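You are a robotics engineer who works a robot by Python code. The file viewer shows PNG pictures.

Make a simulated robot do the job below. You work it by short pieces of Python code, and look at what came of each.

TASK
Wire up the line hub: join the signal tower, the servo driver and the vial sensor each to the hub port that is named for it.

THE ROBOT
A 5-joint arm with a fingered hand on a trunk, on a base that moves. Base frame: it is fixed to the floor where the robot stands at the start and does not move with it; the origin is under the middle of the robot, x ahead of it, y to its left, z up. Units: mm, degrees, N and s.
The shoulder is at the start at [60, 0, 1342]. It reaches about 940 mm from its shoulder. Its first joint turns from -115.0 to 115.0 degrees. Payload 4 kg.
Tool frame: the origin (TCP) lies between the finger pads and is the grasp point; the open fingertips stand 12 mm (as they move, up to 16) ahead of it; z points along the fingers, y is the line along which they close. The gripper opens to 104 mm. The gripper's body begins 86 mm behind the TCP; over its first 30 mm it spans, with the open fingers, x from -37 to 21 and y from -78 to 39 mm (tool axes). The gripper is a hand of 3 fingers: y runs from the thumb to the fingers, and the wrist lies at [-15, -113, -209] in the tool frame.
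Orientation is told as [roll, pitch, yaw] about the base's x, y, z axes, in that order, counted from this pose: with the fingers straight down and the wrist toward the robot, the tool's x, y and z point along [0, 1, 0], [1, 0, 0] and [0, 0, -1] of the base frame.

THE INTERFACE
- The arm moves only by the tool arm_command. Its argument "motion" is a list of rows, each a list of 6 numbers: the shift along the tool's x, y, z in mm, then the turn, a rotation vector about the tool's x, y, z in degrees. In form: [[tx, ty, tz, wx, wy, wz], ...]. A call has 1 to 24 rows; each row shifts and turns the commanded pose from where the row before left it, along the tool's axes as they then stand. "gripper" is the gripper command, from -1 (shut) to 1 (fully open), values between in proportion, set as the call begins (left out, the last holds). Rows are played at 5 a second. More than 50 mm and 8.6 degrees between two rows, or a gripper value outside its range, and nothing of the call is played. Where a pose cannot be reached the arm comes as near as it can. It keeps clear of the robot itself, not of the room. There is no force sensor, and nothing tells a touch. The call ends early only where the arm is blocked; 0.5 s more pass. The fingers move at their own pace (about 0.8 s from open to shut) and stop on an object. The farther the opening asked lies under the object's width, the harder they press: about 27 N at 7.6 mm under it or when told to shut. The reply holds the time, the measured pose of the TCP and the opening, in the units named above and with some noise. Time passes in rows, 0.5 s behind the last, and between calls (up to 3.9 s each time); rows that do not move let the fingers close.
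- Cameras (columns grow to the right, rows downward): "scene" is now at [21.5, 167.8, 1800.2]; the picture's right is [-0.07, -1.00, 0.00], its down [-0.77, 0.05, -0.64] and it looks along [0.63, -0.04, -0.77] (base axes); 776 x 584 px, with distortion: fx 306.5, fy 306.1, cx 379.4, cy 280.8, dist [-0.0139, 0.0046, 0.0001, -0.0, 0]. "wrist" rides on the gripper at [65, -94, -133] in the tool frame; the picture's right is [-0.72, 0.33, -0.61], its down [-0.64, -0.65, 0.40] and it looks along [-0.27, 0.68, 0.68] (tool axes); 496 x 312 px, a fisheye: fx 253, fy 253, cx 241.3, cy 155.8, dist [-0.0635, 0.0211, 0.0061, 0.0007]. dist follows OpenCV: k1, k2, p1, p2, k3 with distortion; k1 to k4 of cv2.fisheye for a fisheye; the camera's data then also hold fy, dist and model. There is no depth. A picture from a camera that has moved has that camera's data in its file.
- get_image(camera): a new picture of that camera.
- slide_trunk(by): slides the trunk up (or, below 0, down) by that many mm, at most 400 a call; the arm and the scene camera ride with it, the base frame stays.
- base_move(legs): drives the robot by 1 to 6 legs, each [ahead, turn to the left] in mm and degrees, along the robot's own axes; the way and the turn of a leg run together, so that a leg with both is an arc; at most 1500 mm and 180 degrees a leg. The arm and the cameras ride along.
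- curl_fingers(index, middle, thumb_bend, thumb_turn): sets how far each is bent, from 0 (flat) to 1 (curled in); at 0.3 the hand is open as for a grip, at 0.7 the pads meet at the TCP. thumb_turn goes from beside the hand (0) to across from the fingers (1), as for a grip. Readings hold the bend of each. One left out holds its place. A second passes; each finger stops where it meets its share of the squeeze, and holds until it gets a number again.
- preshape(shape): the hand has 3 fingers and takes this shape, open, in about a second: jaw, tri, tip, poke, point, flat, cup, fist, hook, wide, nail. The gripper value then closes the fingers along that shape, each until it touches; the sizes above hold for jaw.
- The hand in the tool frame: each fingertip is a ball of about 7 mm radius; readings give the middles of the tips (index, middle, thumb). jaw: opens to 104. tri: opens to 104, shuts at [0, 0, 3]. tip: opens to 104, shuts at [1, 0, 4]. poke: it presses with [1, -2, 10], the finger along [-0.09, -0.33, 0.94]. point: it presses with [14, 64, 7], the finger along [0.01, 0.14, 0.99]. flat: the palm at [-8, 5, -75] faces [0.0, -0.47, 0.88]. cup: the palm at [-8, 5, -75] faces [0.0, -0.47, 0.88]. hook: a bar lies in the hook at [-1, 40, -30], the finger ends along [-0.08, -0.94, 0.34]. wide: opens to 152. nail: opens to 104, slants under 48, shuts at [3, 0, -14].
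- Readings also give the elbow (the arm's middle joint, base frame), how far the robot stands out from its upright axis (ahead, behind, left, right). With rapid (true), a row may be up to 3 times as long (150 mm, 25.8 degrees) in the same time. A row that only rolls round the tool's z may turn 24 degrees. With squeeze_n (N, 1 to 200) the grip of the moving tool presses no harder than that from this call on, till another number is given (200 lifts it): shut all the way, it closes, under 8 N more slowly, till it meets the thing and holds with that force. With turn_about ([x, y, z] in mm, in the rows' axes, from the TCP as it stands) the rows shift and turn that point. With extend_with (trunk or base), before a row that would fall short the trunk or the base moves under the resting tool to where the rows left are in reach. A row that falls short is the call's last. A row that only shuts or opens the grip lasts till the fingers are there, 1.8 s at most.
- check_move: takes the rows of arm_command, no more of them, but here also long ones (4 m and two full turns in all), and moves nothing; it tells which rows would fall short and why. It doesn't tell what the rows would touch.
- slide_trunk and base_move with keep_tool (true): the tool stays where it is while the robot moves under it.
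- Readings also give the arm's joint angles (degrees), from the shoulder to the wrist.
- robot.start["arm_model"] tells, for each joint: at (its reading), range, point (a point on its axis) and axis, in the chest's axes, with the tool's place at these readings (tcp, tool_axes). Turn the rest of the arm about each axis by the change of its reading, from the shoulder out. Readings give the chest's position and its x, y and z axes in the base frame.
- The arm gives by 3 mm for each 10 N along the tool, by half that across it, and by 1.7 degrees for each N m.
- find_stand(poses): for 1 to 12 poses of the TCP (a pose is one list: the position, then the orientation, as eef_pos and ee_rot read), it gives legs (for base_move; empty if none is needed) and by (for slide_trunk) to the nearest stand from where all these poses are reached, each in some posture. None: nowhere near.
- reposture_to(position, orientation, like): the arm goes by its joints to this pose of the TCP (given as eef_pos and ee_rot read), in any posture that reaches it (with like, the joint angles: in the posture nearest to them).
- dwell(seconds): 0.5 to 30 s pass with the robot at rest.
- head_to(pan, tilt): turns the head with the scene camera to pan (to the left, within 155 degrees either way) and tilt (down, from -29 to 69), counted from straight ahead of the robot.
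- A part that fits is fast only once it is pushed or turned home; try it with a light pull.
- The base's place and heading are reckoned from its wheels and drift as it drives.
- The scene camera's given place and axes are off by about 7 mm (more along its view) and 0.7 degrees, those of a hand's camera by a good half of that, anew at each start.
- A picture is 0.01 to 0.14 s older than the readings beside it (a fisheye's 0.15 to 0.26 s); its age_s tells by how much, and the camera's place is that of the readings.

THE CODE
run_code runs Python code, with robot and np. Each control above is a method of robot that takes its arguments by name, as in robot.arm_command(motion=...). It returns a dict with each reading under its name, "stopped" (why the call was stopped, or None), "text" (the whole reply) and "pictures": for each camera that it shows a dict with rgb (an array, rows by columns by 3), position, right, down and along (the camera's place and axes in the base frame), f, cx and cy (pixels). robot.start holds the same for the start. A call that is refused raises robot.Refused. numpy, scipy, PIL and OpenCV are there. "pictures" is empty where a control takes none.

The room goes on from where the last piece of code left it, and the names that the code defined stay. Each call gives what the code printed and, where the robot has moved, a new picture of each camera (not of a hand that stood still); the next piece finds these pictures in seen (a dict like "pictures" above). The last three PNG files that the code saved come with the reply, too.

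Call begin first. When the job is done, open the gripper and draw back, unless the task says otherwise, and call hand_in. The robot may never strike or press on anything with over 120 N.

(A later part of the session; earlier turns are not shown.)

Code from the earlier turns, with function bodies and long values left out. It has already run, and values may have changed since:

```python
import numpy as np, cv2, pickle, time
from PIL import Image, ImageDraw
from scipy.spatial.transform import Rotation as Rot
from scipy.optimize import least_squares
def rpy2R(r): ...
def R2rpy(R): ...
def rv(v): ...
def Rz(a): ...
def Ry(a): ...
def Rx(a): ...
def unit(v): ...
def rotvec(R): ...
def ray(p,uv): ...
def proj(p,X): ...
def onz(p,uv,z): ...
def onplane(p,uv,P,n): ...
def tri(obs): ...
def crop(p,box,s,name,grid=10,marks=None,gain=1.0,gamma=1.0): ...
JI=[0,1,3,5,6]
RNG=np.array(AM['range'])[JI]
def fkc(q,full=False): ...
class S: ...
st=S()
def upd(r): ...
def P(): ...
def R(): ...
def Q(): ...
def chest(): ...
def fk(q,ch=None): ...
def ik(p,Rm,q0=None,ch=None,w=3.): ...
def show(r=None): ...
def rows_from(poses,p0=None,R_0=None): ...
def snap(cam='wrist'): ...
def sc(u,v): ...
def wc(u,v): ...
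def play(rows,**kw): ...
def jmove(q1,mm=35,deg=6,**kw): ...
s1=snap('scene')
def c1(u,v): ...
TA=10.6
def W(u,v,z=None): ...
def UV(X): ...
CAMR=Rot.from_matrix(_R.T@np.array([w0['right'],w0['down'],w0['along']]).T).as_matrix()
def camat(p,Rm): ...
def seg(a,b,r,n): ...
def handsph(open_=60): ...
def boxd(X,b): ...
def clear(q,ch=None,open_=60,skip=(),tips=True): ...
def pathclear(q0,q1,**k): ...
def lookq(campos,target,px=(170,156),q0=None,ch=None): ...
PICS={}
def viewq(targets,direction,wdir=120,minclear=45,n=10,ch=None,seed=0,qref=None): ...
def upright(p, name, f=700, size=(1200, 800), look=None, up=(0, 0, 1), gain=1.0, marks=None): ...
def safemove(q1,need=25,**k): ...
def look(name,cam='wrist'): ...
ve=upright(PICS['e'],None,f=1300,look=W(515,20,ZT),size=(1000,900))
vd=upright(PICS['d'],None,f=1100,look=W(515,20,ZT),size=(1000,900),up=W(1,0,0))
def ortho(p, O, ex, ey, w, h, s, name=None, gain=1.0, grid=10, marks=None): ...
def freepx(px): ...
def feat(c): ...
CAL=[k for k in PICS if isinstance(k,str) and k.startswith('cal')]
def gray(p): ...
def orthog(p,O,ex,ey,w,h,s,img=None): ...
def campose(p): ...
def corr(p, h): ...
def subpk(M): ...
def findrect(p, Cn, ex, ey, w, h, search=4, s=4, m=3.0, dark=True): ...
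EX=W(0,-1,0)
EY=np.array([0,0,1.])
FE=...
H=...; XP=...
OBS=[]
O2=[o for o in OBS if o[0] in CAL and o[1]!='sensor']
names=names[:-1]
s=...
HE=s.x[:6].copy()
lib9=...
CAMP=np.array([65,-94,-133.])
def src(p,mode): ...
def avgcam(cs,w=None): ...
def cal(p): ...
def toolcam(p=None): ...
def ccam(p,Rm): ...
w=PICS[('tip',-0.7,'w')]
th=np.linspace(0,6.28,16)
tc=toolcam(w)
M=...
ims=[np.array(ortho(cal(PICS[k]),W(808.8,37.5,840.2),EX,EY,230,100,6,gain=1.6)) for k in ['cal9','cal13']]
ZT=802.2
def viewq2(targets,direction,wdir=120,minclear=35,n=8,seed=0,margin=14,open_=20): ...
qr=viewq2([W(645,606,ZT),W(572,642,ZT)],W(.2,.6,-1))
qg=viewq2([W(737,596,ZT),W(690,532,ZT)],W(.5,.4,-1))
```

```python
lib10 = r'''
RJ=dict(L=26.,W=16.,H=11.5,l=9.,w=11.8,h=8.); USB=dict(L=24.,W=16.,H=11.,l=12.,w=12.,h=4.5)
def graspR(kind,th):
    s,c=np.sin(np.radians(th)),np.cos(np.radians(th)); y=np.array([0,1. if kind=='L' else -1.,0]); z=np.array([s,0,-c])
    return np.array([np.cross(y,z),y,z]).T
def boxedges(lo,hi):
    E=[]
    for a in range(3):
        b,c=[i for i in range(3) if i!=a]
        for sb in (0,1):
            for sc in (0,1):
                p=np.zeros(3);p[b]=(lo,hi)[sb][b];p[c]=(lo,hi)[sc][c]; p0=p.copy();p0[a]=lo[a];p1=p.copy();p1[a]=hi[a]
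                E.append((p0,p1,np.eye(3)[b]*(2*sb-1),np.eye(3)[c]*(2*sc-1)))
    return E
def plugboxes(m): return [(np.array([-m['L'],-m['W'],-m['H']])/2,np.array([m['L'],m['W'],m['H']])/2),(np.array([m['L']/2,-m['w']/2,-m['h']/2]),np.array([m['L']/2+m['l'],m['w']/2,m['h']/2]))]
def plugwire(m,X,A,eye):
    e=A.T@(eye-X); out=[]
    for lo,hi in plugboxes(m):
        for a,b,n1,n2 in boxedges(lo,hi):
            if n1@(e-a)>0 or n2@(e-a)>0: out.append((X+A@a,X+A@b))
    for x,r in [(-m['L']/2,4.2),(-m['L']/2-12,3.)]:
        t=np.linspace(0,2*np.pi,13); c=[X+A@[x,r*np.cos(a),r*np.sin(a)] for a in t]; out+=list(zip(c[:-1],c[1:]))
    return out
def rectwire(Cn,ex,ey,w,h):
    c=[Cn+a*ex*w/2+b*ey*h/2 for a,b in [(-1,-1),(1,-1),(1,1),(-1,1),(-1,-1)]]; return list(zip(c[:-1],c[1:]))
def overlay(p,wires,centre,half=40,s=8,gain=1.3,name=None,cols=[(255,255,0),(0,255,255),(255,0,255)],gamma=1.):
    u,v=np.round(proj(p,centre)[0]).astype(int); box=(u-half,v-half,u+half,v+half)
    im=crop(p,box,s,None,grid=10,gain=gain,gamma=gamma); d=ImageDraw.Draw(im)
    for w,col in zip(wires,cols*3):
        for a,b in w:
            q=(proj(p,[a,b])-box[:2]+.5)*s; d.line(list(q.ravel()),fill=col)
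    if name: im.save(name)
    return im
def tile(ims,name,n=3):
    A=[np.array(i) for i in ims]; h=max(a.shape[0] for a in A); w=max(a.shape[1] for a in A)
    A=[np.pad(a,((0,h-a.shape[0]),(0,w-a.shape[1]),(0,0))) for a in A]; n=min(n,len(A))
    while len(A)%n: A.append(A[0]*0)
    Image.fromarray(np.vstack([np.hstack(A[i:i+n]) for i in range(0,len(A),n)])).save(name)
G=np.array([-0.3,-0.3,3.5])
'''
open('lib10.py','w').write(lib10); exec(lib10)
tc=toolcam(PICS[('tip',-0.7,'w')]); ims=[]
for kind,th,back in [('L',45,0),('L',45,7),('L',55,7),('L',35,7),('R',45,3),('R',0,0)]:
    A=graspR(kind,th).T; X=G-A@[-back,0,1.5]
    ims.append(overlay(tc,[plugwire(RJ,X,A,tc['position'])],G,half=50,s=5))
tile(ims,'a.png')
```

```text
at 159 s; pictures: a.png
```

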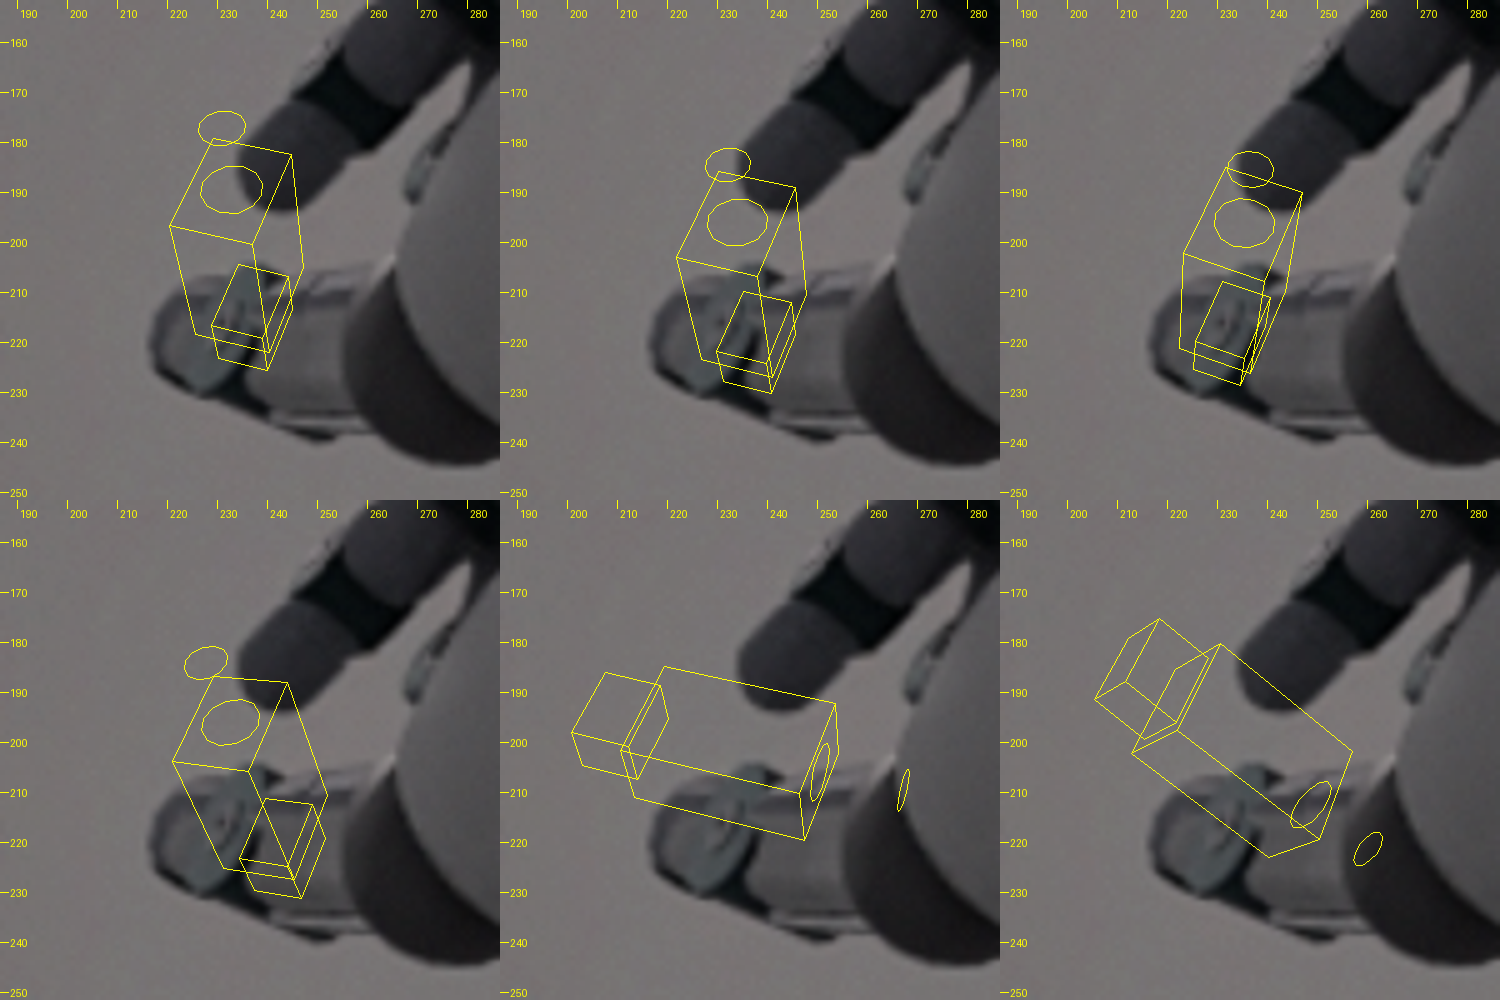

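```python
lib11 = r'''
def handsph(open_=20):
    o=open_
    s=seg([0,o,4],[3,o+7,-16],7.5,3)+seg([3,o+7,-16],[8,o+16,-35],9,2)+seg([8,o+16,-35],[14,28,-88],11,4)+seg([-11,25,-33],[-11,-6,-33],9,3)+seg([-11,25,-33],[-12,28,-88],11,3)
    s+=seg([0,-o,3],[0,-o-15,-23],8,3)+seg([0,-o-15,-23],[0,-40,-56],12,3)+seg([0,-38,-66],[3,-25,-100],22,3)+seg([-5,10,-95],[-10,-35,-130],32,3)+seg([-15,-65,-150],[-15,-113,-209],45,3)+[(CAMP,25)]+seg(CAMP,[10,-80,-170],14,4)
    return s
def ikp(X,Rd,off=np.zeros(3),q0=None,ch=None,wr=None):
    q0=Q() if q0 is None else np.array(q0,float)
    def f(q):
        a,b=fk(q,ch); e=rotvec(b@Rd.T)
        return np.r_[(a+b@off-X)*20,e if wr is None else wr@e]
    s=least_squares(f,np.clip(q0,RNG[:,0]+.3,RNG[:,1]-.3),bounds=(RNG[:,0]+.2,RNG[:,1]-.2))
    a,b=fk(s.x,ch); return s.x,np.linalg.norm(a+b@off-X),rotvec(b@Rd.T)
def ikbest(X,Rd,off=np.zeros(3),ch=None,wr=None):
    c,Cm=ch or chest(); wv=Cm.T@(X+Rd@(np.array([-15,-113,-209.])-off)-c)-[60,0,0]; az=-np.degrees(np.arctan2(wv[1],wv[0]))
    out=[ikp(X,Rd,off,[az,65,90,p,r],ch,wr) for p,r in [(-30,-120),(-30,-40),(-30,40),(-30,120),(50,-130),(50,130)]]
    return min(out,key=lambda a:a[1]*5+np.linalg.norm(a[2])+.002*np.abs(a[0]-Q()).sum())
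def now():
    # tool pose from the TCP reading and the joints together
    a,b=fk(Q()); return (a+P())/2,Rot.from_matrix([b,R()]).mean().as_matrix()
def qpath(qs,need=None,open_=20,tips=True,skip=(),**kw):
    if need is not None:
        c=min((clear(q,open_=open_,tips=tips,skip=skip) for q in qs),key=lambda a:a[0])
        if c[0]<need: raise RuntimeError('clearance %s'%(c,))
    poses=[fk(q) for q in qs]; rows=rows_from(poses[1:],*poses[0]); A=np.array(rows)
    assert np.linalg.norm(A[:,:3],axis=1).max()<50 and np.linalg.norm(A[:,3:],axis=1).max()<8.6,'step'
    r=play(rows,**kw)
    if r['stopped']: raise RuntimeError(r['text'])
    return r
def lplan(X,Rd,off=G,mm=15,deg=4,start=None,q0=None,wr=None):
    p0,R_0=start or now(); X0=p0+R_0@off; q0=Q() if q0 is None else q0
    q=ikp(X0,R_0,off,q0)[0]; qs=[q]; e=rotvec(Rd@R_0.T)
    n=int(max(1,np.ceil(np.linalg.norm(X-X0)/mm),np.ceil(np.linalg.norm(e)/deg)))
    for i in range(1,n+1):
        q,dp,de=ikp(X0+(X-X0)*i/n,rv(e*i/n)@R_0,off,q,wr=wr); qs.append(q)
        if dp>.5: raise RuntimeError('unreachable at %d/%d: %.1f'%(i,n,dp))
    return qs,de
def lmove(X,Rd,off=G,mm=15,deg=4,need=8,tips=True,skip=(),start=None,wr=None,**kw):
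    qs,de=lplan(np.array(X,float),Rd,off,mm,deg,start,wr=wr); r=qpath(qs,need=need,tips=tips,skip=skip,**kw)
    p,Rm=now(); print('at',UV(p+Rm@off),'err',UV(p+Rm@off-X),'rot err',UV(rotvec(Rm@Rd.T)),'q',Q(),'gap',r['finger_gap']); return r
def plugA(head): return Rz(TA+head)
def grip(g,n=5,**kw): 
    r=upd(robot.arm_command(motion=[[0]*6]*n,gripper=g,**kw)); print('gap',r['finger_gap'],'tips',r['fingertips'],r['stopped']); return r
def edgeobs(p,m,X,A,rng=2.,mask=None,nose=True,minc=6):
    img=cv2.GaussianBlur(p['rgb'].astype(np.float32),(0,0),.5); e=A.T@(p['position']-X); out=[]
    bx=plugboxes(m); ts=np.arange(-rng,rng+.01,.125)
    for bi,(lo,hi) in enumerate(bx if nose else bx[:1]):
        for ei,(a,b,n1,n2) in enumerate(boxedges(lo,hi)):
            v1,v2=n1@unit(e-a),n2@unit(e-a)
            if v1<=0 and v2<=0: continue
            if min(v1,v2)>0 and min(v1,v2)<.25: continue
            if bi==1 and a[0]==b[0]==lo[0]: continue
            L=np.linalg.norm(b-a)
            for t in np.arange(1.6,L-1.5,1.)/L:
                s=a+(b-a)*t; lo2,hi2=bx[1-bi]; d=e-s; hid=False
                for l2,h2 in [(lo2-.8,hi2+.8),(np.array([-m['L']/2-25,-4.6,-4.6]),np.array([-m['L']/2-.1,4.6,4.6]))]:
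                    t1,t2=(l2-s)/d,(h2-s)/d
                    if np.minimum(t1,t2).max()<np.maximum(t1,t2).min() and np.maximum(t1,t2).min()>0: hid=True
                if hid: continue
                q=proj(p,[X+A@s,X+A@(s+unit(b-a)*.3)]); tg=unit(q[1]-q[0]); n=np.array([-tg[1],tg[0]])
                if (freepx(q[0]) if mask is None else mask(q[0]))[0]<2.5: continue
                pts=(q[0]+ts[:,None]*n).astype(np.float32)
                pr=np.array([map_coordinates(img[...,c],[pts[:,1],pts[:,0]],order=3,mode='nearest',prefilter=False) for c in range(3)])
                g=np.linalg.norm(np.gradient(pr,axis=1),axis=0)*8; i=g.argmax()
                if i in (0,len(ts)-1) or g[i]<minc: continue
                o=ts[i]+.125*.5*(g[i-1]-g[i+1])/(g[i-1]-2*g[i]+g[i+1]-1e-9)
                out.append((bi,ei,t,q[0]+o*n,n,min(g[i]/25,1)))
    return out
from scipy.ndimage import map_coordinates
def edgeres(p,m,X,A,obs):
    if not obs: return np.zeros(0)
    E=[boxedges(*b) for b in plugboxes(m)]
    s=np.array([E[o[0]][o[1]][0]*(1-o[2])+E[o[0]][o[1]][1]*o[2] for o in obs])
    return ((proj(p,X+s@A.T)-np.array([o[3] for o in obs]))*np.array([o[4] for o in obs])).sum(1)*np.array([o[5] for o in obs])
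def fitflat(ps,m,u,v,head,freez=False,dims=(),rngs=(3,2,1.5,1.2),nose=True):
    m=dict(m); x=np.r_[u,v,head,0.,[m[k] for k in dims]]
    def un(x):
        mm=dict(m); mm.update(zip(dims,x[4:])); return mm,W(x[0],x[1],ZT+mm['H']/2+x[3]),plugA(x[2])
    for rg in rngs:
        ob=[edgeobs(p,*un(x),rng=rg,nose=nose) for p in ps]
        s=least_squares(lambda x:np.r_[np.concatenate([edgeres(p,*un(x),o) for p,o in zip(ps,ob)]),x[3]*(.1 if freez else 20)],x,loss='cauchy',f_scale=.3); x=s.x
    print('fit u,v,head,dz',x,'n',[len(o) for o in ob],'med',np.median(np.abs(s.fun)).round(2))
    return un(x)+(x,)
'''
open('lib11.py','w').write(lib11); exec(lib11)
pe,pd=cal(PICS['e']),cal(PICS['d'])
m,X,A,x=fitflat([pe,pd],RJ,477.5,10.5,87,freez=True,dims=('L','W','H','l','w','h'))
m1,X1,A1,x1=fitflat([pe],m,557,4.5,87,freez=False)
tile([overlay(p,[plugwire(mm,XX,AA,p['position'])],XX,half=42,s=6) for p,mm,XX,AA in [(pe,m,X,A),(pd,m,X,A),(pe,m1,X1,A1)]],'a.png')
for th in [-4,0,4,8]:
    q,dp,de=ikbest(X1+[0,0,2],A1@graspR('R',th),G); print(th,q,dp,de,clear(q,tips=False))
```

```text
fit u,v,head,dz [477.26  10.82  86.14  -1.16  24.81  15.39  11.94   8.01  11.51   5.5 ] n [100, 102] med 0.1
fit u,v,head,dz [555.87   5.31  85.71   0.  ] n [131] med 0.29
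-4 [-10.65  77.79 100.97 -35.54   1.31] 0.0009430319104540535 [4.71 0.88 3.27] (np.float64(33.2), 'table', 8)
0 [-10.49  77.88 101.06 -35.86   3.45] 0.00040999821881805294 [2.03 0.38 1.42] (np.float64(33.0), 'table', 8)
4 [-10.33  78.   101.2  -36.37   5.59] 0.00012680082926388485 [-0.62 -0.11 -0.44] (np.float64(32.8), 'table', 8)
8 [-10.18  78.16 101.37 -37.07   7.75] 0.0006710197626767898 [-3.25 -0.58 -2.33] (np.float64(32.6), 'table', 8)
at 159 s; pictures: a.png
```

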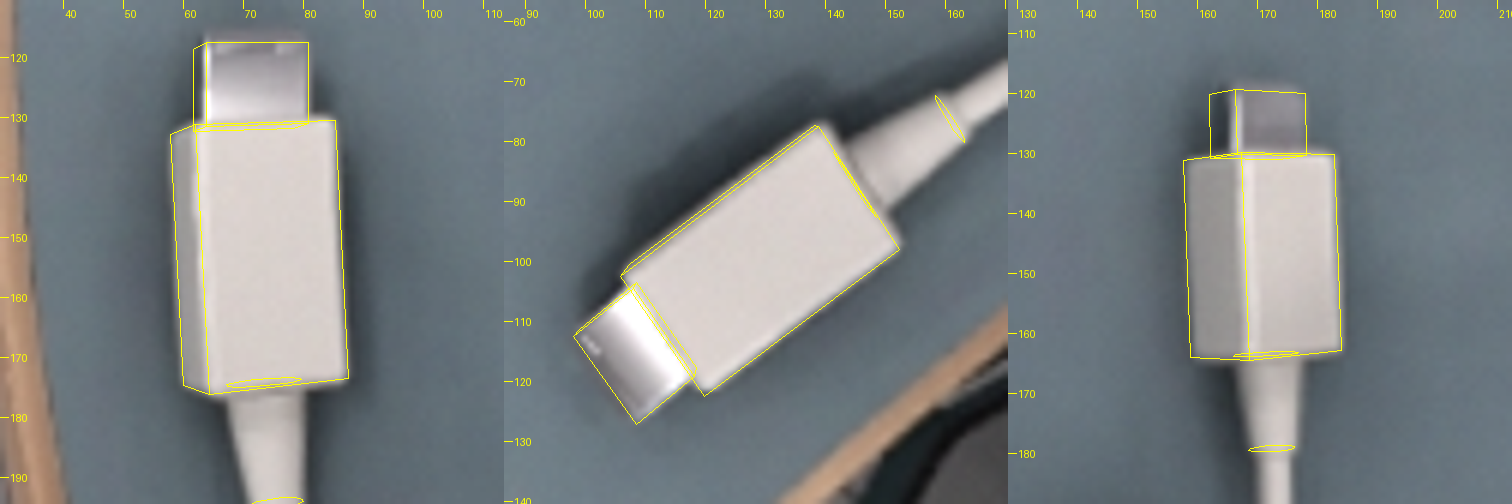

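```python
RJ=dict(L=25.,W=15.6,H=12.,l=8.2,w=11.6,h=7.5)
Rg=A1@graspR('R',3)
q,dp,de=ikbest(X1+[0,0,70],Rg,G); print(q,de)
safemove(q,need=30,open_=22); grip(-0.4)
look('w1a')
lmove(X1+[0,0,28],Rg); look('w1b')
ps=[pe,cal(PICS['w1a']),cal(PICS['w1b'])]
m1,X1,A1,x1=fitflat(ps,RJ,556,5,86,freez=True)
tile([overlay(p,[plugwire(m1,X1,A1,p['position'])],X1,half=36,s=7) for p in ps],'a.png')
```

```text
[-10.37  66.62 110.34 -34.06   5.05] [0.04 0.01 0.03]
safemove lift 5 clear 36.3
gap 32.3 tips [[-0.2, 23.5, 4.4], [-9.8, -4.7, -46.6], [0.1, -23.5, 3.3]] None
at [554.8   5.6 836.9] err [-1.07  0.29  0.73] rot err [-0.    0.25  0.  ] q [-10.4  73.4 105.1 -35.4   5.1] gap 32.3
fit u,v,head,dz [555.28   5.52  87.7    0.24] n [121, 115, 45] med 0.27
at 169 s; pictures: scene, wrist, a.png
```

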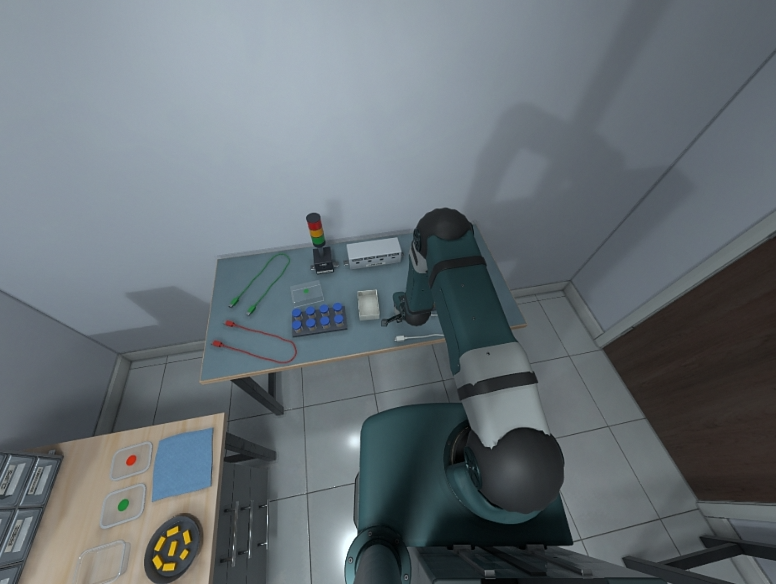

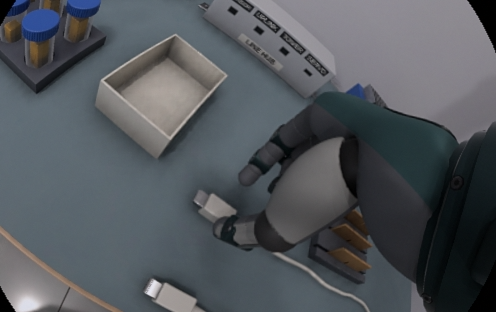

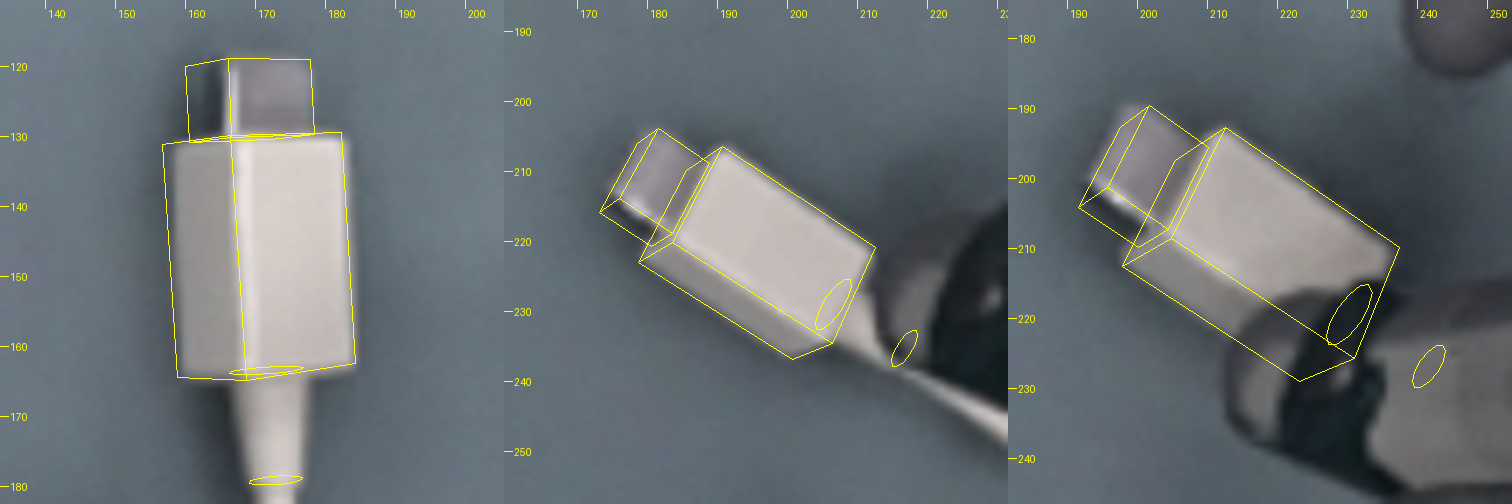

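```python
Rg=plugA(87)@graspR('R',2)
Xg=X1.copy(); Xg[2]=ZT+8
lmove(Xg+[0,0,8],Rg,mm=8,tips=False)
lmove(Xg,Rg,mm=3,tips=False); look('w1c')
grip(-1,n=7); look('w1d'); show()
p,Rm=now(); lmove(p+Rm@G+[0,0,40],Rm,mm=8,tips=False); look('w1e')
upd(robot.dwell(seconds=4)); look('w1f'); print(st.r['fingertips'],st.r['finger_gap'])
tile([overlay(cal(PICS[k]),[plugwire(m1,X1,A1,cal(PICS[k])['position'])] if k in('w1c','w1d') else [],cal(PICS[k])['tp'],half=45,s=7) for k in ['w1c','w1d','w1e','w1f']],'a.png',n=2)
```

```text
at [555.52   5.76 818.52] err [0.24 0.24 0.32] rot err [ 0.29 -0.14 -0.17] q [-10.5  76.6 102.5 -36.3   3.8] gap 32.3
at [556.05   5.04 810.39] err [ 0.77 -0.48  0.19] rot err [ 0.07 -0.13  0.14] q [-10.5  77.9 101.2 -36.3   3.4] gap 32.3
gap 12.1 tips [[1.4, 12.2, 4.8], [-8.2, -3.1, -57.7], [-0.2, -11.4, 1.8]] None
t 174.1 P [546.2, 107.5, 813.7] rot [2.2, -0.2, 7.8] gap 12.2 q [-10.5  77.9 101.1 -36.2   3.4] base [-4.7, -1.2, 0.2] chest [-0.4, 0.3, 1341.6] stopped None
at [554.38   4.92 851.82] err [-2.06 -0.26  1.45] rot err [-0.15  0.05 -0.  ] q [-10.4  71.  107.2 -35.4   3.4] gap 12.2
[[-0.1, 12.8, 3.6], [-9.1, -2.9, -58.8], [1.1, -11.0, 2.1]] 11.4
at 181 s; pictures: scene, wrist, a.png
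```

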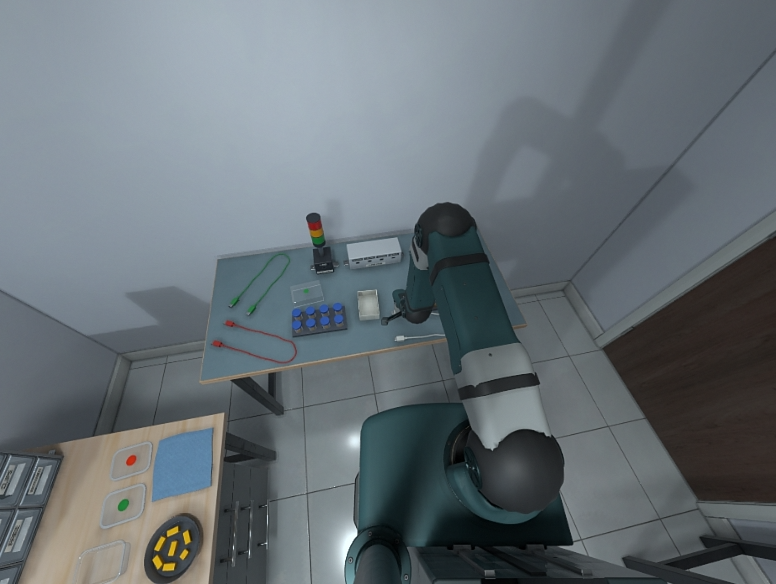

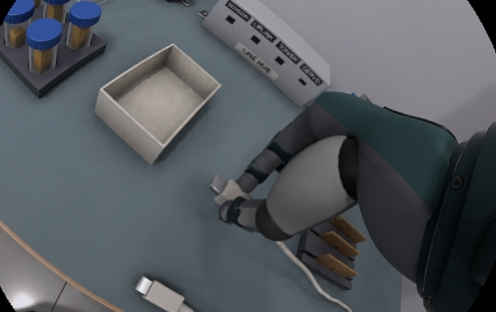

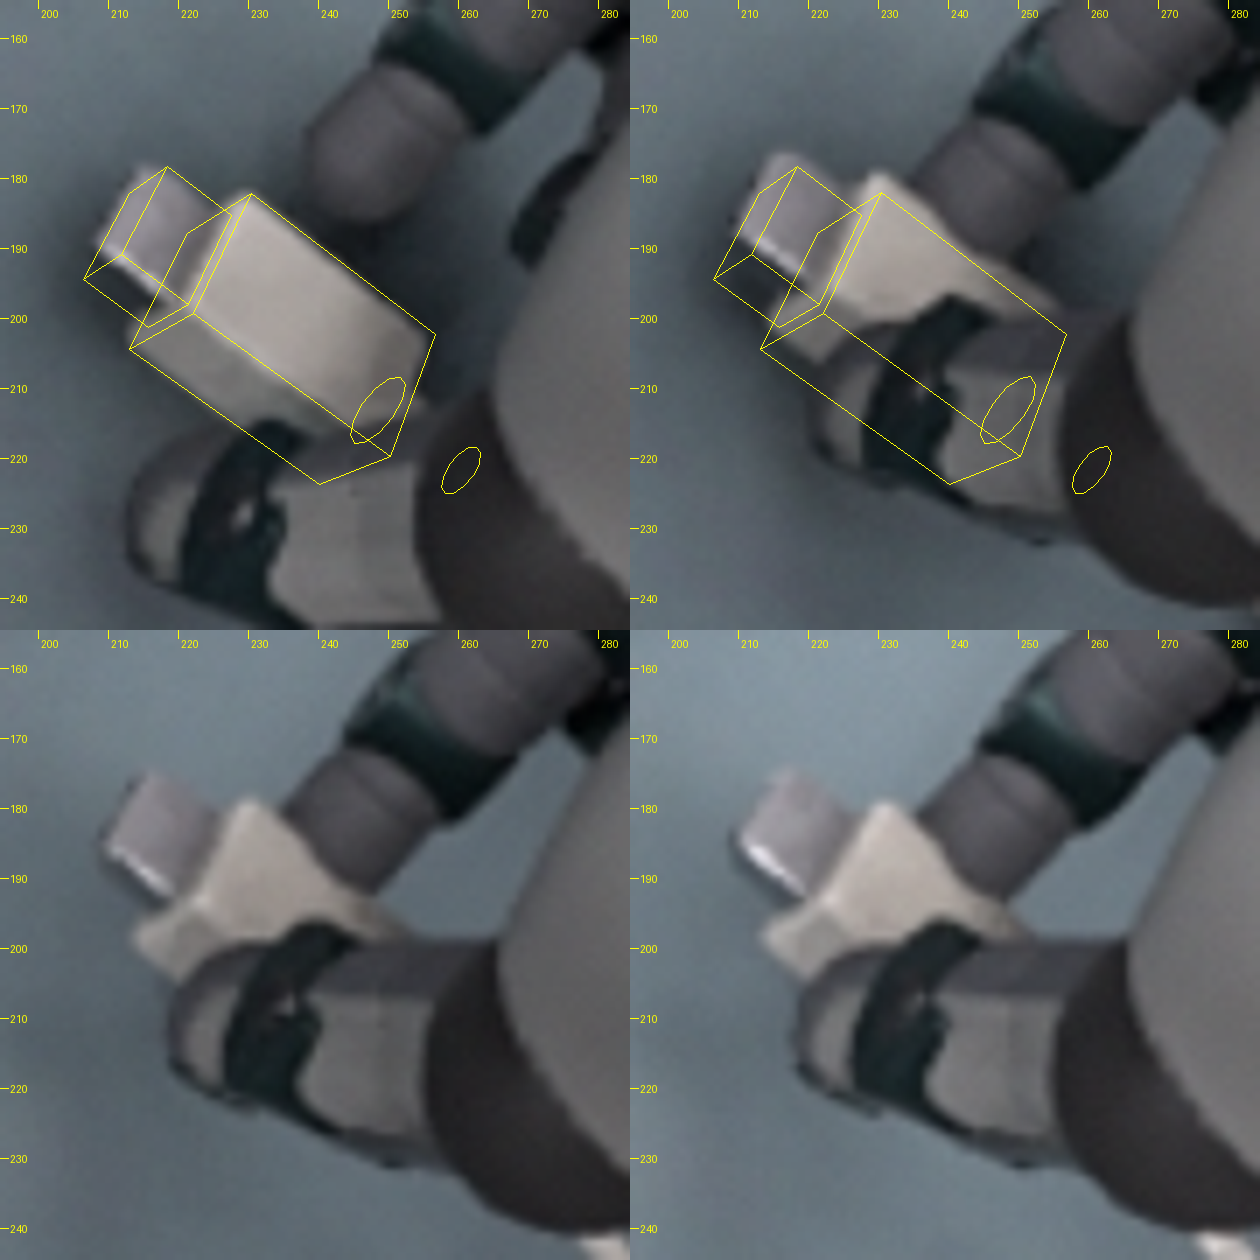

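```python
AV=np.array([0,0.602,0.799])
def vertR(head,kind='R',th=2):
    # plug heading as asked, tool rolled so that its roll axis is upright
    Rm=plugA(head)@graspR(kind,th); a=Rm@unit(AV); ax=np.cross(a,[0,0,-1.])
    return rv(unit(ax)*np.degrees(np.arccos(-a[2])))@Rm
lmove(W(560,-10,ZT+140),vertR(80),need=20)
lmove(W(590,-110,ZT+190),vertR(30),need=20); look('t')
crop(snap('scene'),(300,220,540,400),5,'a.png',grid=20);
```

```text
at [560.16  -9.53 941.77] err [ 0.16  0.47 -0.43] rot err [0.01 0.1  0.27] q [-8.5 63.  85.5 31.6  8.3] gap 11.4
at [ 590.95 -110.22  991.76] err [ 0.95 -0.22 -0.44] rot err [-0.01  0.03 -0.  ] q [ 3.9 58.5 83.7 37.8 46.2] gap 11.4
at 187 s; pictures: scene, wrist, a.png
```

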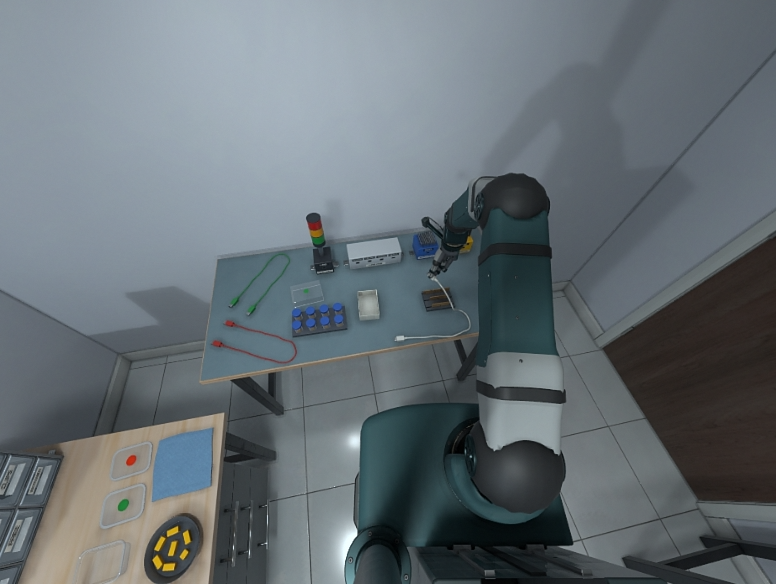

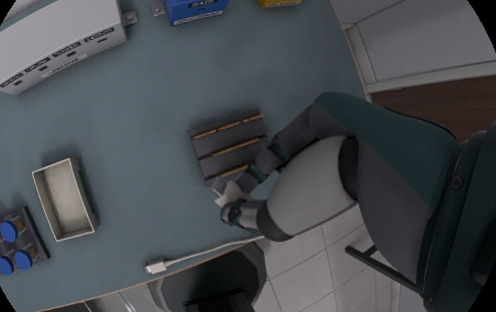

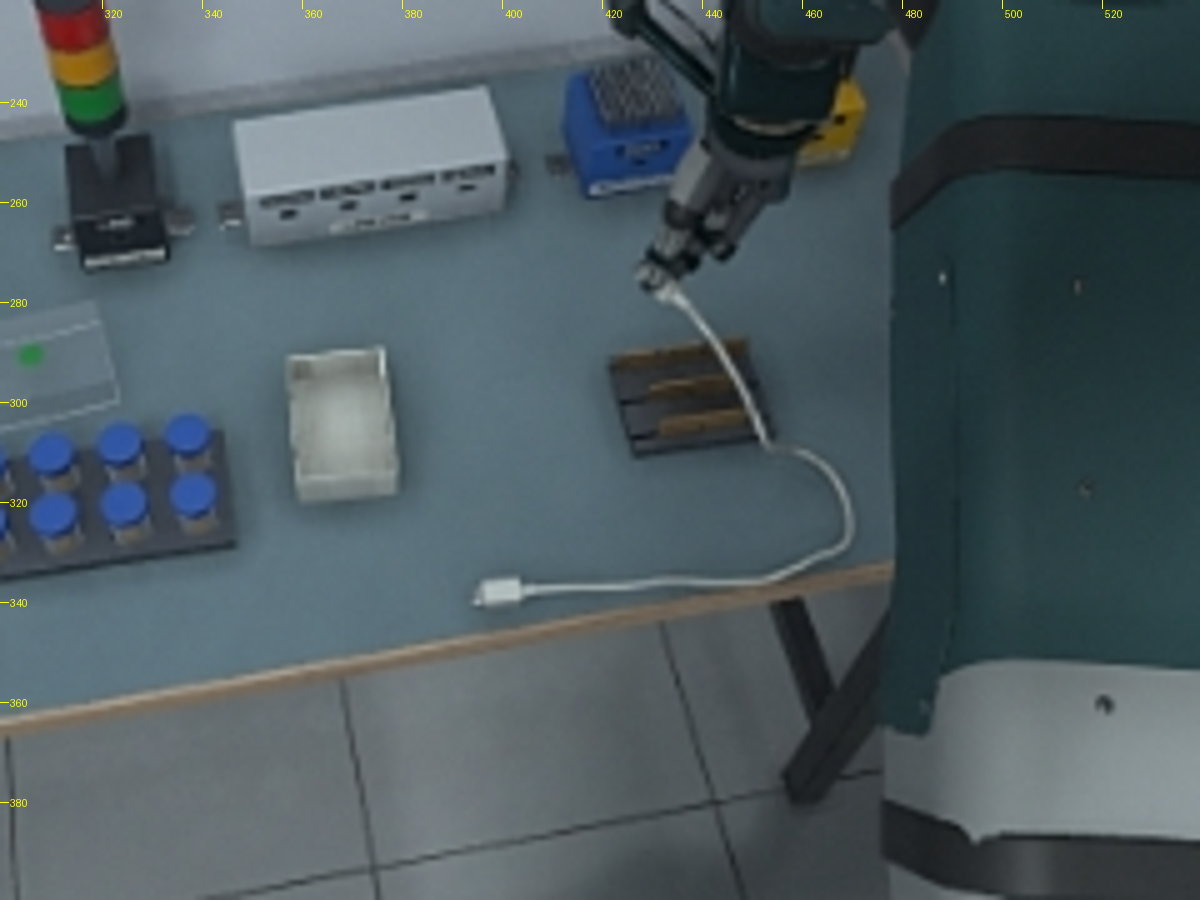

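```python
lmove(W(590,-300,ZT+170),vertR(0),need=20)
lmove(W(680,-345,ZT+70),vertR(0),need=15); look('t')
upd(robot.head_to(pan=-20,tilt=55))
crop(snap('scene'),(240,200,480,380),5,'a.png',grid=20)
overlay(toolcam(PICS['t']),[],G,half=45,s=7,name='b.png');
```

```text
at [ 588.7  -302.2   973.05] err [-1.3  -2.2   0.85] rot err [ 0.03 -0.05  0.12] q [22.  68.7 65.3 45.9 58. ] gap 11.4
at [ 680.43 -343.59  873.79] err [0.43 1.41 1.59] rot err [ -6.4  -11.17  -2.44] q [ 20.8 100.5  18.1  48.5  61.7] gap 11.4
at 195 s; pictures: scene, wrist, a.png, b.png
```

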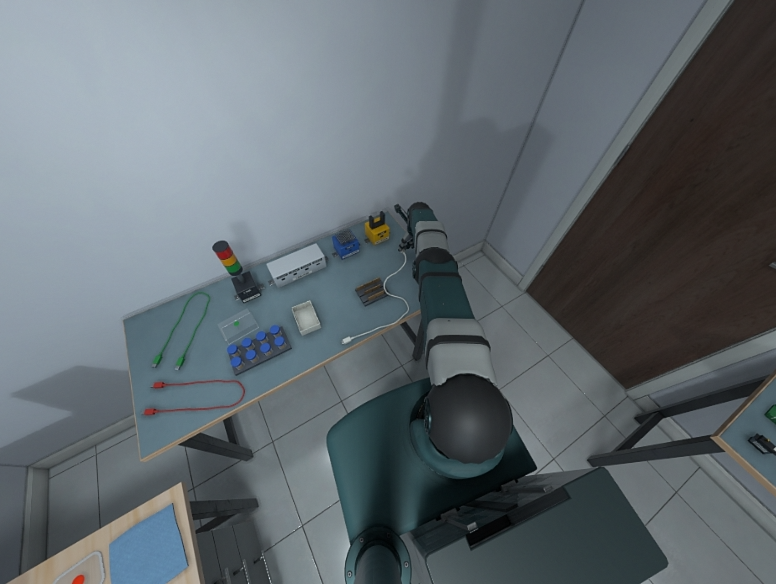

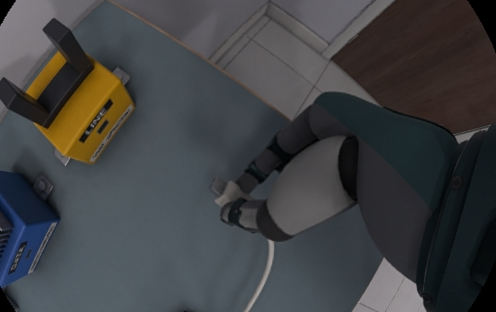

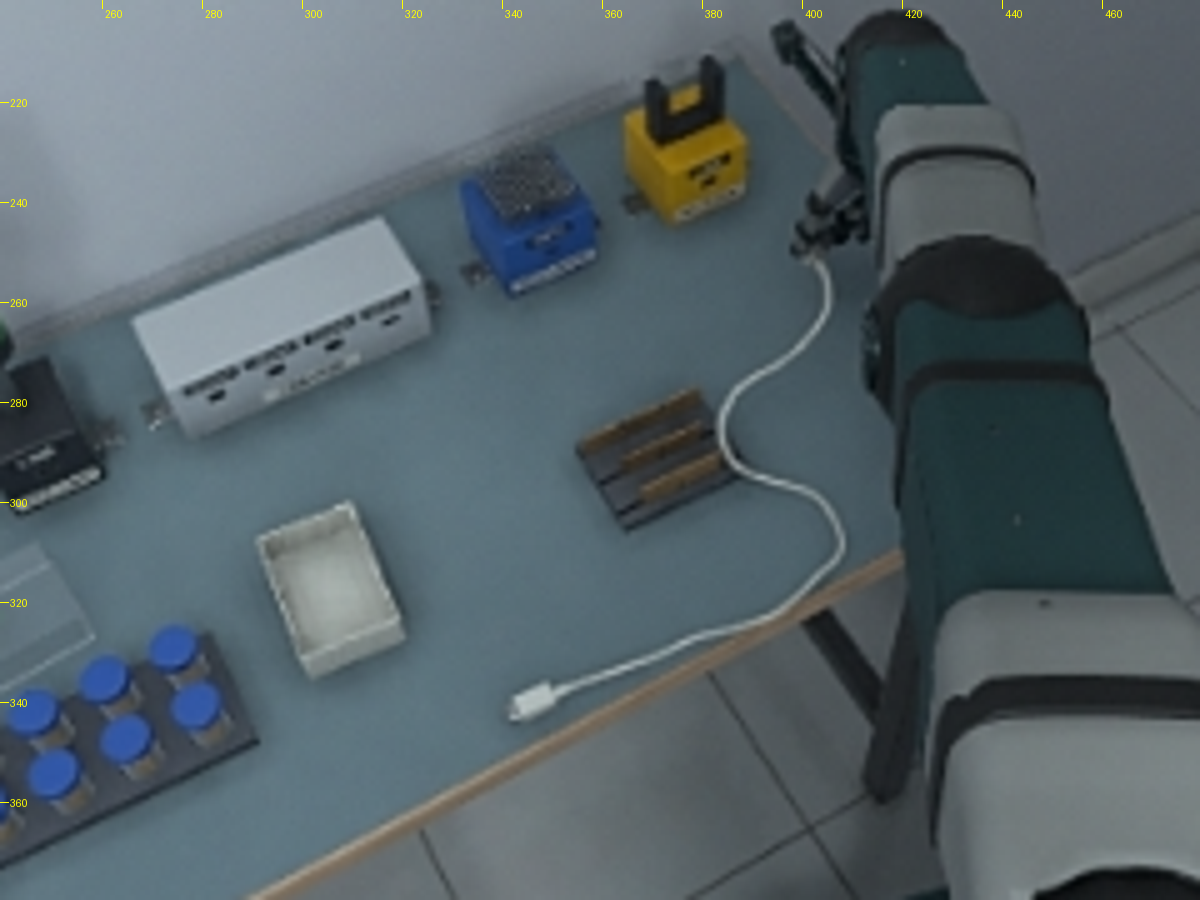

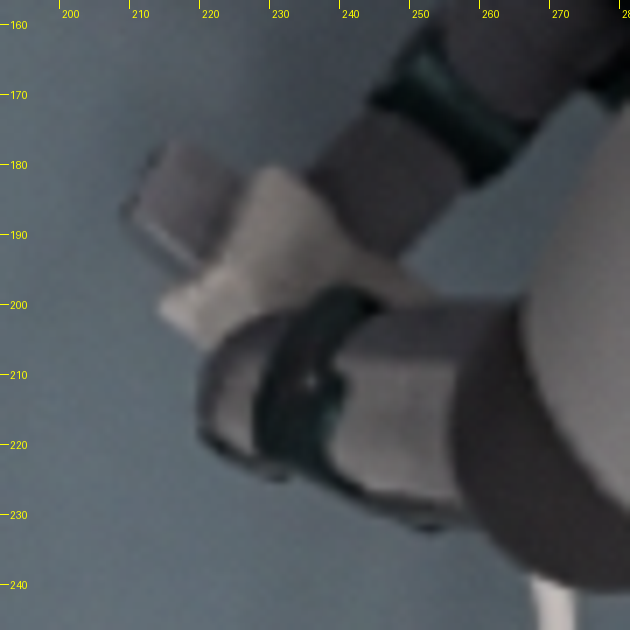

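```python
show(upd(robot.slide_trunk(by=-140,keep_tool=True)))
lmove(W(700,-345,ZT+50),vertR(0),need=15)
lmove(W(700,-345,ZT+19),vertR(0),mm=6,tips=False,need=4); look('t')
grip(-0.55,n=7); look('t2')
p,Rm=now(); lmove(p+Rm@G+[0,0,70],Rm,mm=10,tips=False,need=3); look('t3')
crop(snap('scene'),(240,180,500,380),5,'a.png',grid=20)
tile([overlay(toolcam(PICS[k]),[],G,half=55,s=4.5) for k in ['t','t2','t3']],'b.png');
```

```text
t 197.4 P [733.2, -216.1, 876.5] rot [13.2, 30.3, -75.3] gap 11.5 q [20.8 95.6 25.9 45.7 61.7] base [-4.7, -1.2, 0.2] chest [0.7, 1.0, 1329.0] stopped None
at [ 700.12 -344.4   853.77] err [0.12 0.6  1.57] rot err [ -8.73 -15.68  -3.  ] q [ 20.1 102.   17.3  42.7  63. ] gap 11.6
at [ 699.15 -343.78  820.28] err [-0.85  1.22 -0.92] rot err [-10.35 -18.73  -3.41] q [ 20.1 108.   12.3  38.3  63.4] gap 11.6
gap 23.9 tips [[0.4, 17.8, 4.6], [-8.5, -4.4, -48.3], [0.3, -19.2, 3.1]] None
at [ 699.41 -344.6   890.01] err [-0.1  -0.49 -0.95] rot err [2.98 5.71 0.9 ] q [20.1 95.9 22.7 46.4 62.4] gap 23.9
at 206 s; pictures: scene, wrist, a.png, b.png
```

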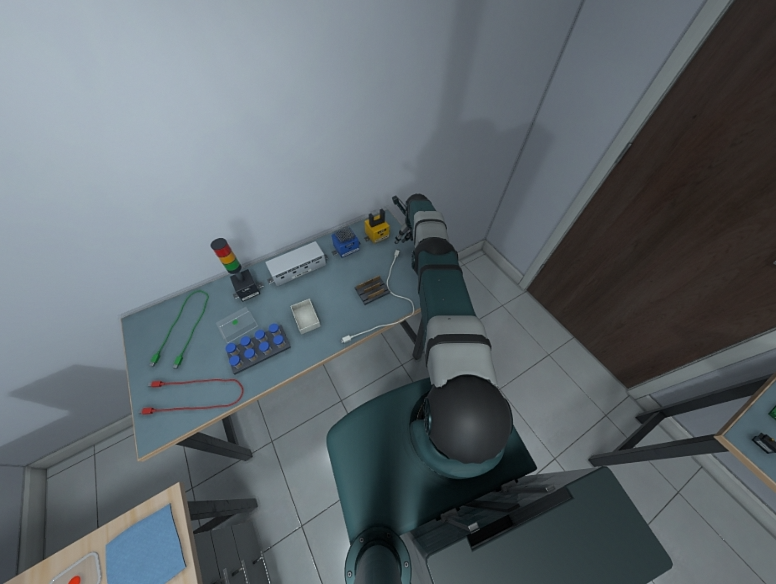

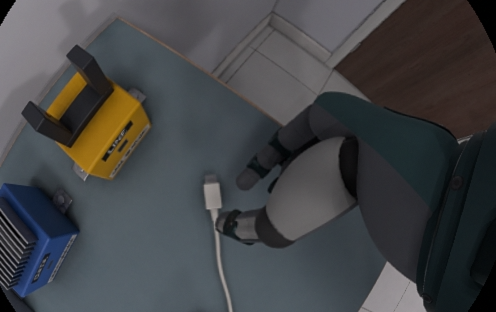

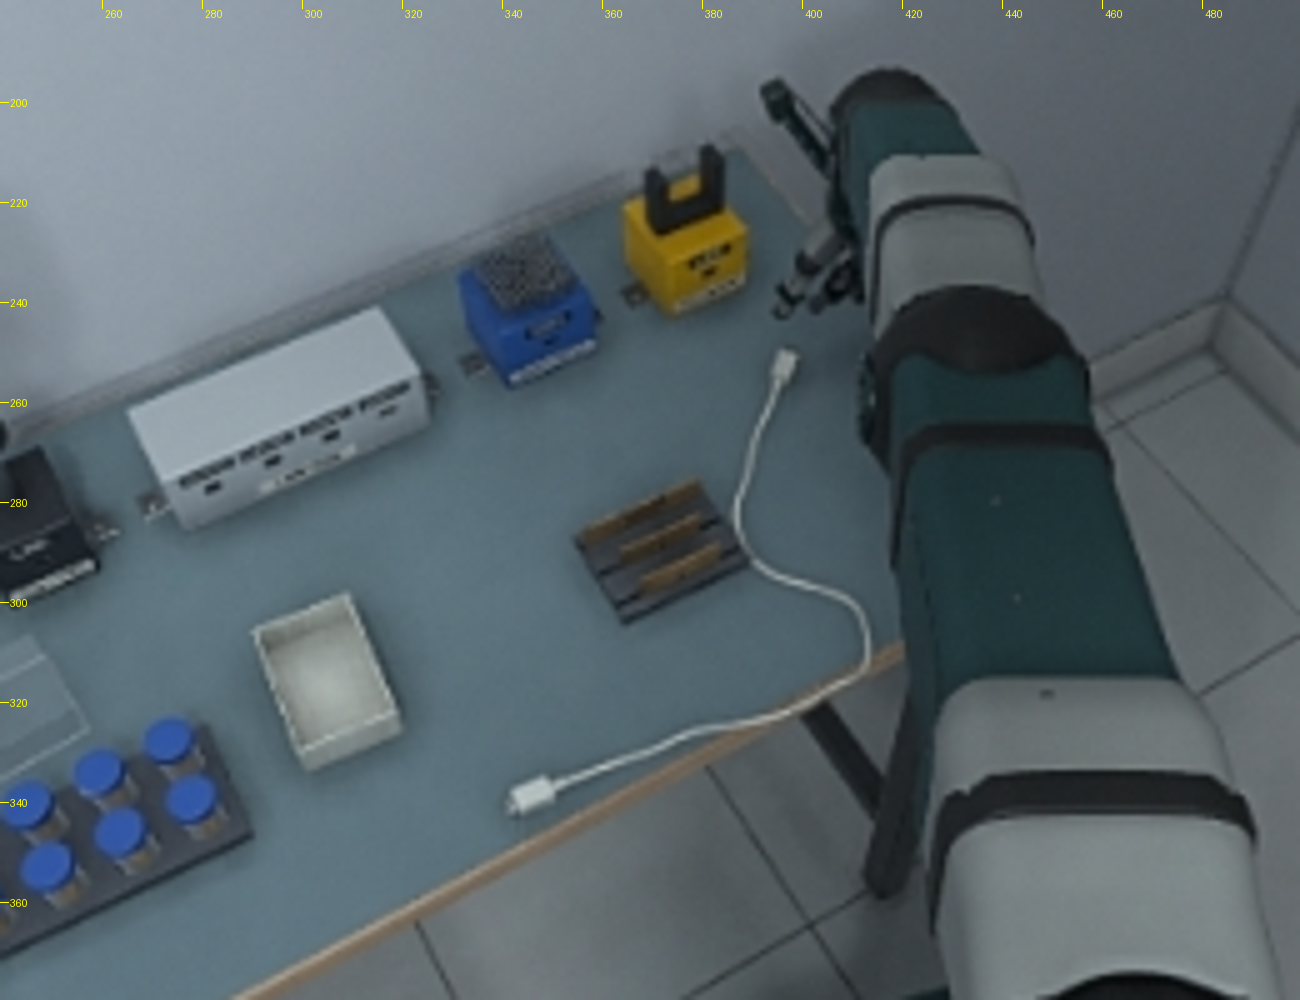

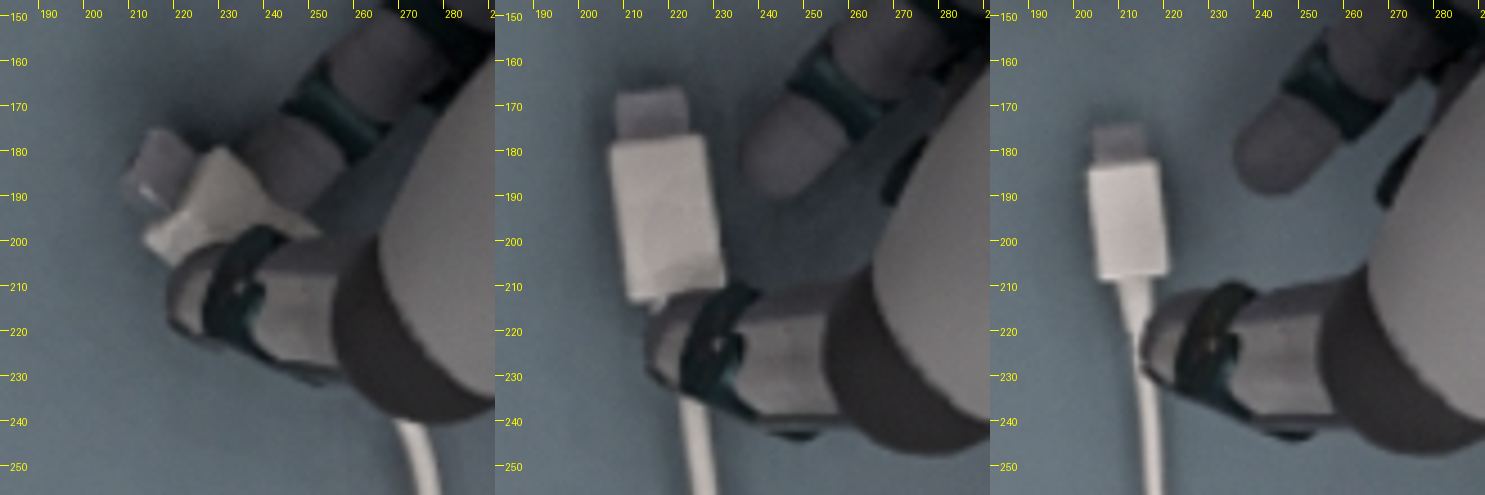

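```python
pts=[((672,253),W(809.3,109.4,840.2)),((719,246),W(809,61.4,840.2)),((766,240),W(808.6,13.4,840.2)),((813,233),W(808.4,-34.4,840.2)),((1092,191),W(807,-331,840.5)),
((826,474),W(555.3,5.5,809)),((839,556),W(477.3,10.8,809)),((158,496),W(643.5,597,809)),((108,577),W(572,630.5,809)),((178,408),W(734,590,809)),((245,440),W(688,526,809))]
def f(h): return np.r_[np.concatenate([proj(corr(s1,h),X)[0]-c1(*uv) for uv,X in pts]),h[:3]/10*.4,h[3:]/.7*.4]
s=least_squares(f,np.zeros(6)); HS=s.x; print(HS,s.fun[:-6].reshape(-1,2))
sc1=corr(s1,HS)
for n,uv in dict(FL=(40,728),FR=(1347,497),BL=(110,240),BR=(1145,100),rackFL=(411,549),rackFR=(628,520),boxFL=(680,483),boxFR=(758,478),lidFL=(420,431),pcbFL=(946,447),pcbFR=(1060,434)).items():
    print(n,UV(onz(sc1,c1(*uv),ZT)[0]))
for n,uv in dict(legR_a=(1068,718),legR_b=(1085,727),legR_c=(1102,720),legL_a=(345,862),legL_b=(375,857)).items(): print(n,UV(onz(sc1,c1(*uv),0)[0]))
print('bench',UV(onz(sc1,(223,414),800)),UV(onz(sc1,(208,575),800)))
sn=corr(snap('scene'),HS); print('right table',UV(onz(sn,(715,437),800)),'foot',UV(onz(sn,(592,462),0)),'corner',UV(onz(sn,(484,250),0)))
ortho(cal(PICS['t3']),W(720,-330,ZT+12),EX,W(1,0,0),200,200,5,'a.png',gain=1.3);
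```

```text
[ 1.58 -1.61  2.77 -0.01  0.17 -0.05] [[-0.46 -0.04]
 [-0.24  0.04]
 [-0.11 -0.09]
 [-0.14  0.  ]
 [ 0.66  0.55]
 [ 0.13  0.14]
 [ 0.23 -0.5 ]
 [ 0.23 -0.06]
 [ 0.82 -0.37]
 [-0.65  0.32]
 [-0.55  0.13]]
FL [449.79 675.63 802.2 ]
FR [ 449.87 -452.62  802.2 ]
BL [963.25 677.43 802.2 ]
BR [ 960.78 -455.15  802.2 ]
rackFL [553.59 377.76 802.2 ]
rackFR [546.66 187.51 802.2 ]
boxFL [574.69 136.65 802.2 ]
boxFR [566.75  66.3  802.2 ]
lidFL [672.67 366.52 802.2 ]
pcbFL [ 566.52 -110.28  802.2 ]
pcbFR [ 560.36 -218.43  802.2 ]
legR_a [ 513.18 -386.06    0.  ]
legR_b [ 496.03 -406.16    0.  ]
legR_c [ 501.12 -434.      0.  ]
legL_a [506.39 651.4    0.  ]
legL_b [505.47 610.91   0.  ]
bench [[335.06 592.16 800.  ]] [[-30.58 591.41 800.  ]]
right table [[-344.47 -770.82  800.  ]] foot [[-399.18 -855.06    0.  ]] corner [[  949.88 -1336.18     0.  ]]
at 206 s; pictures: a.png
```

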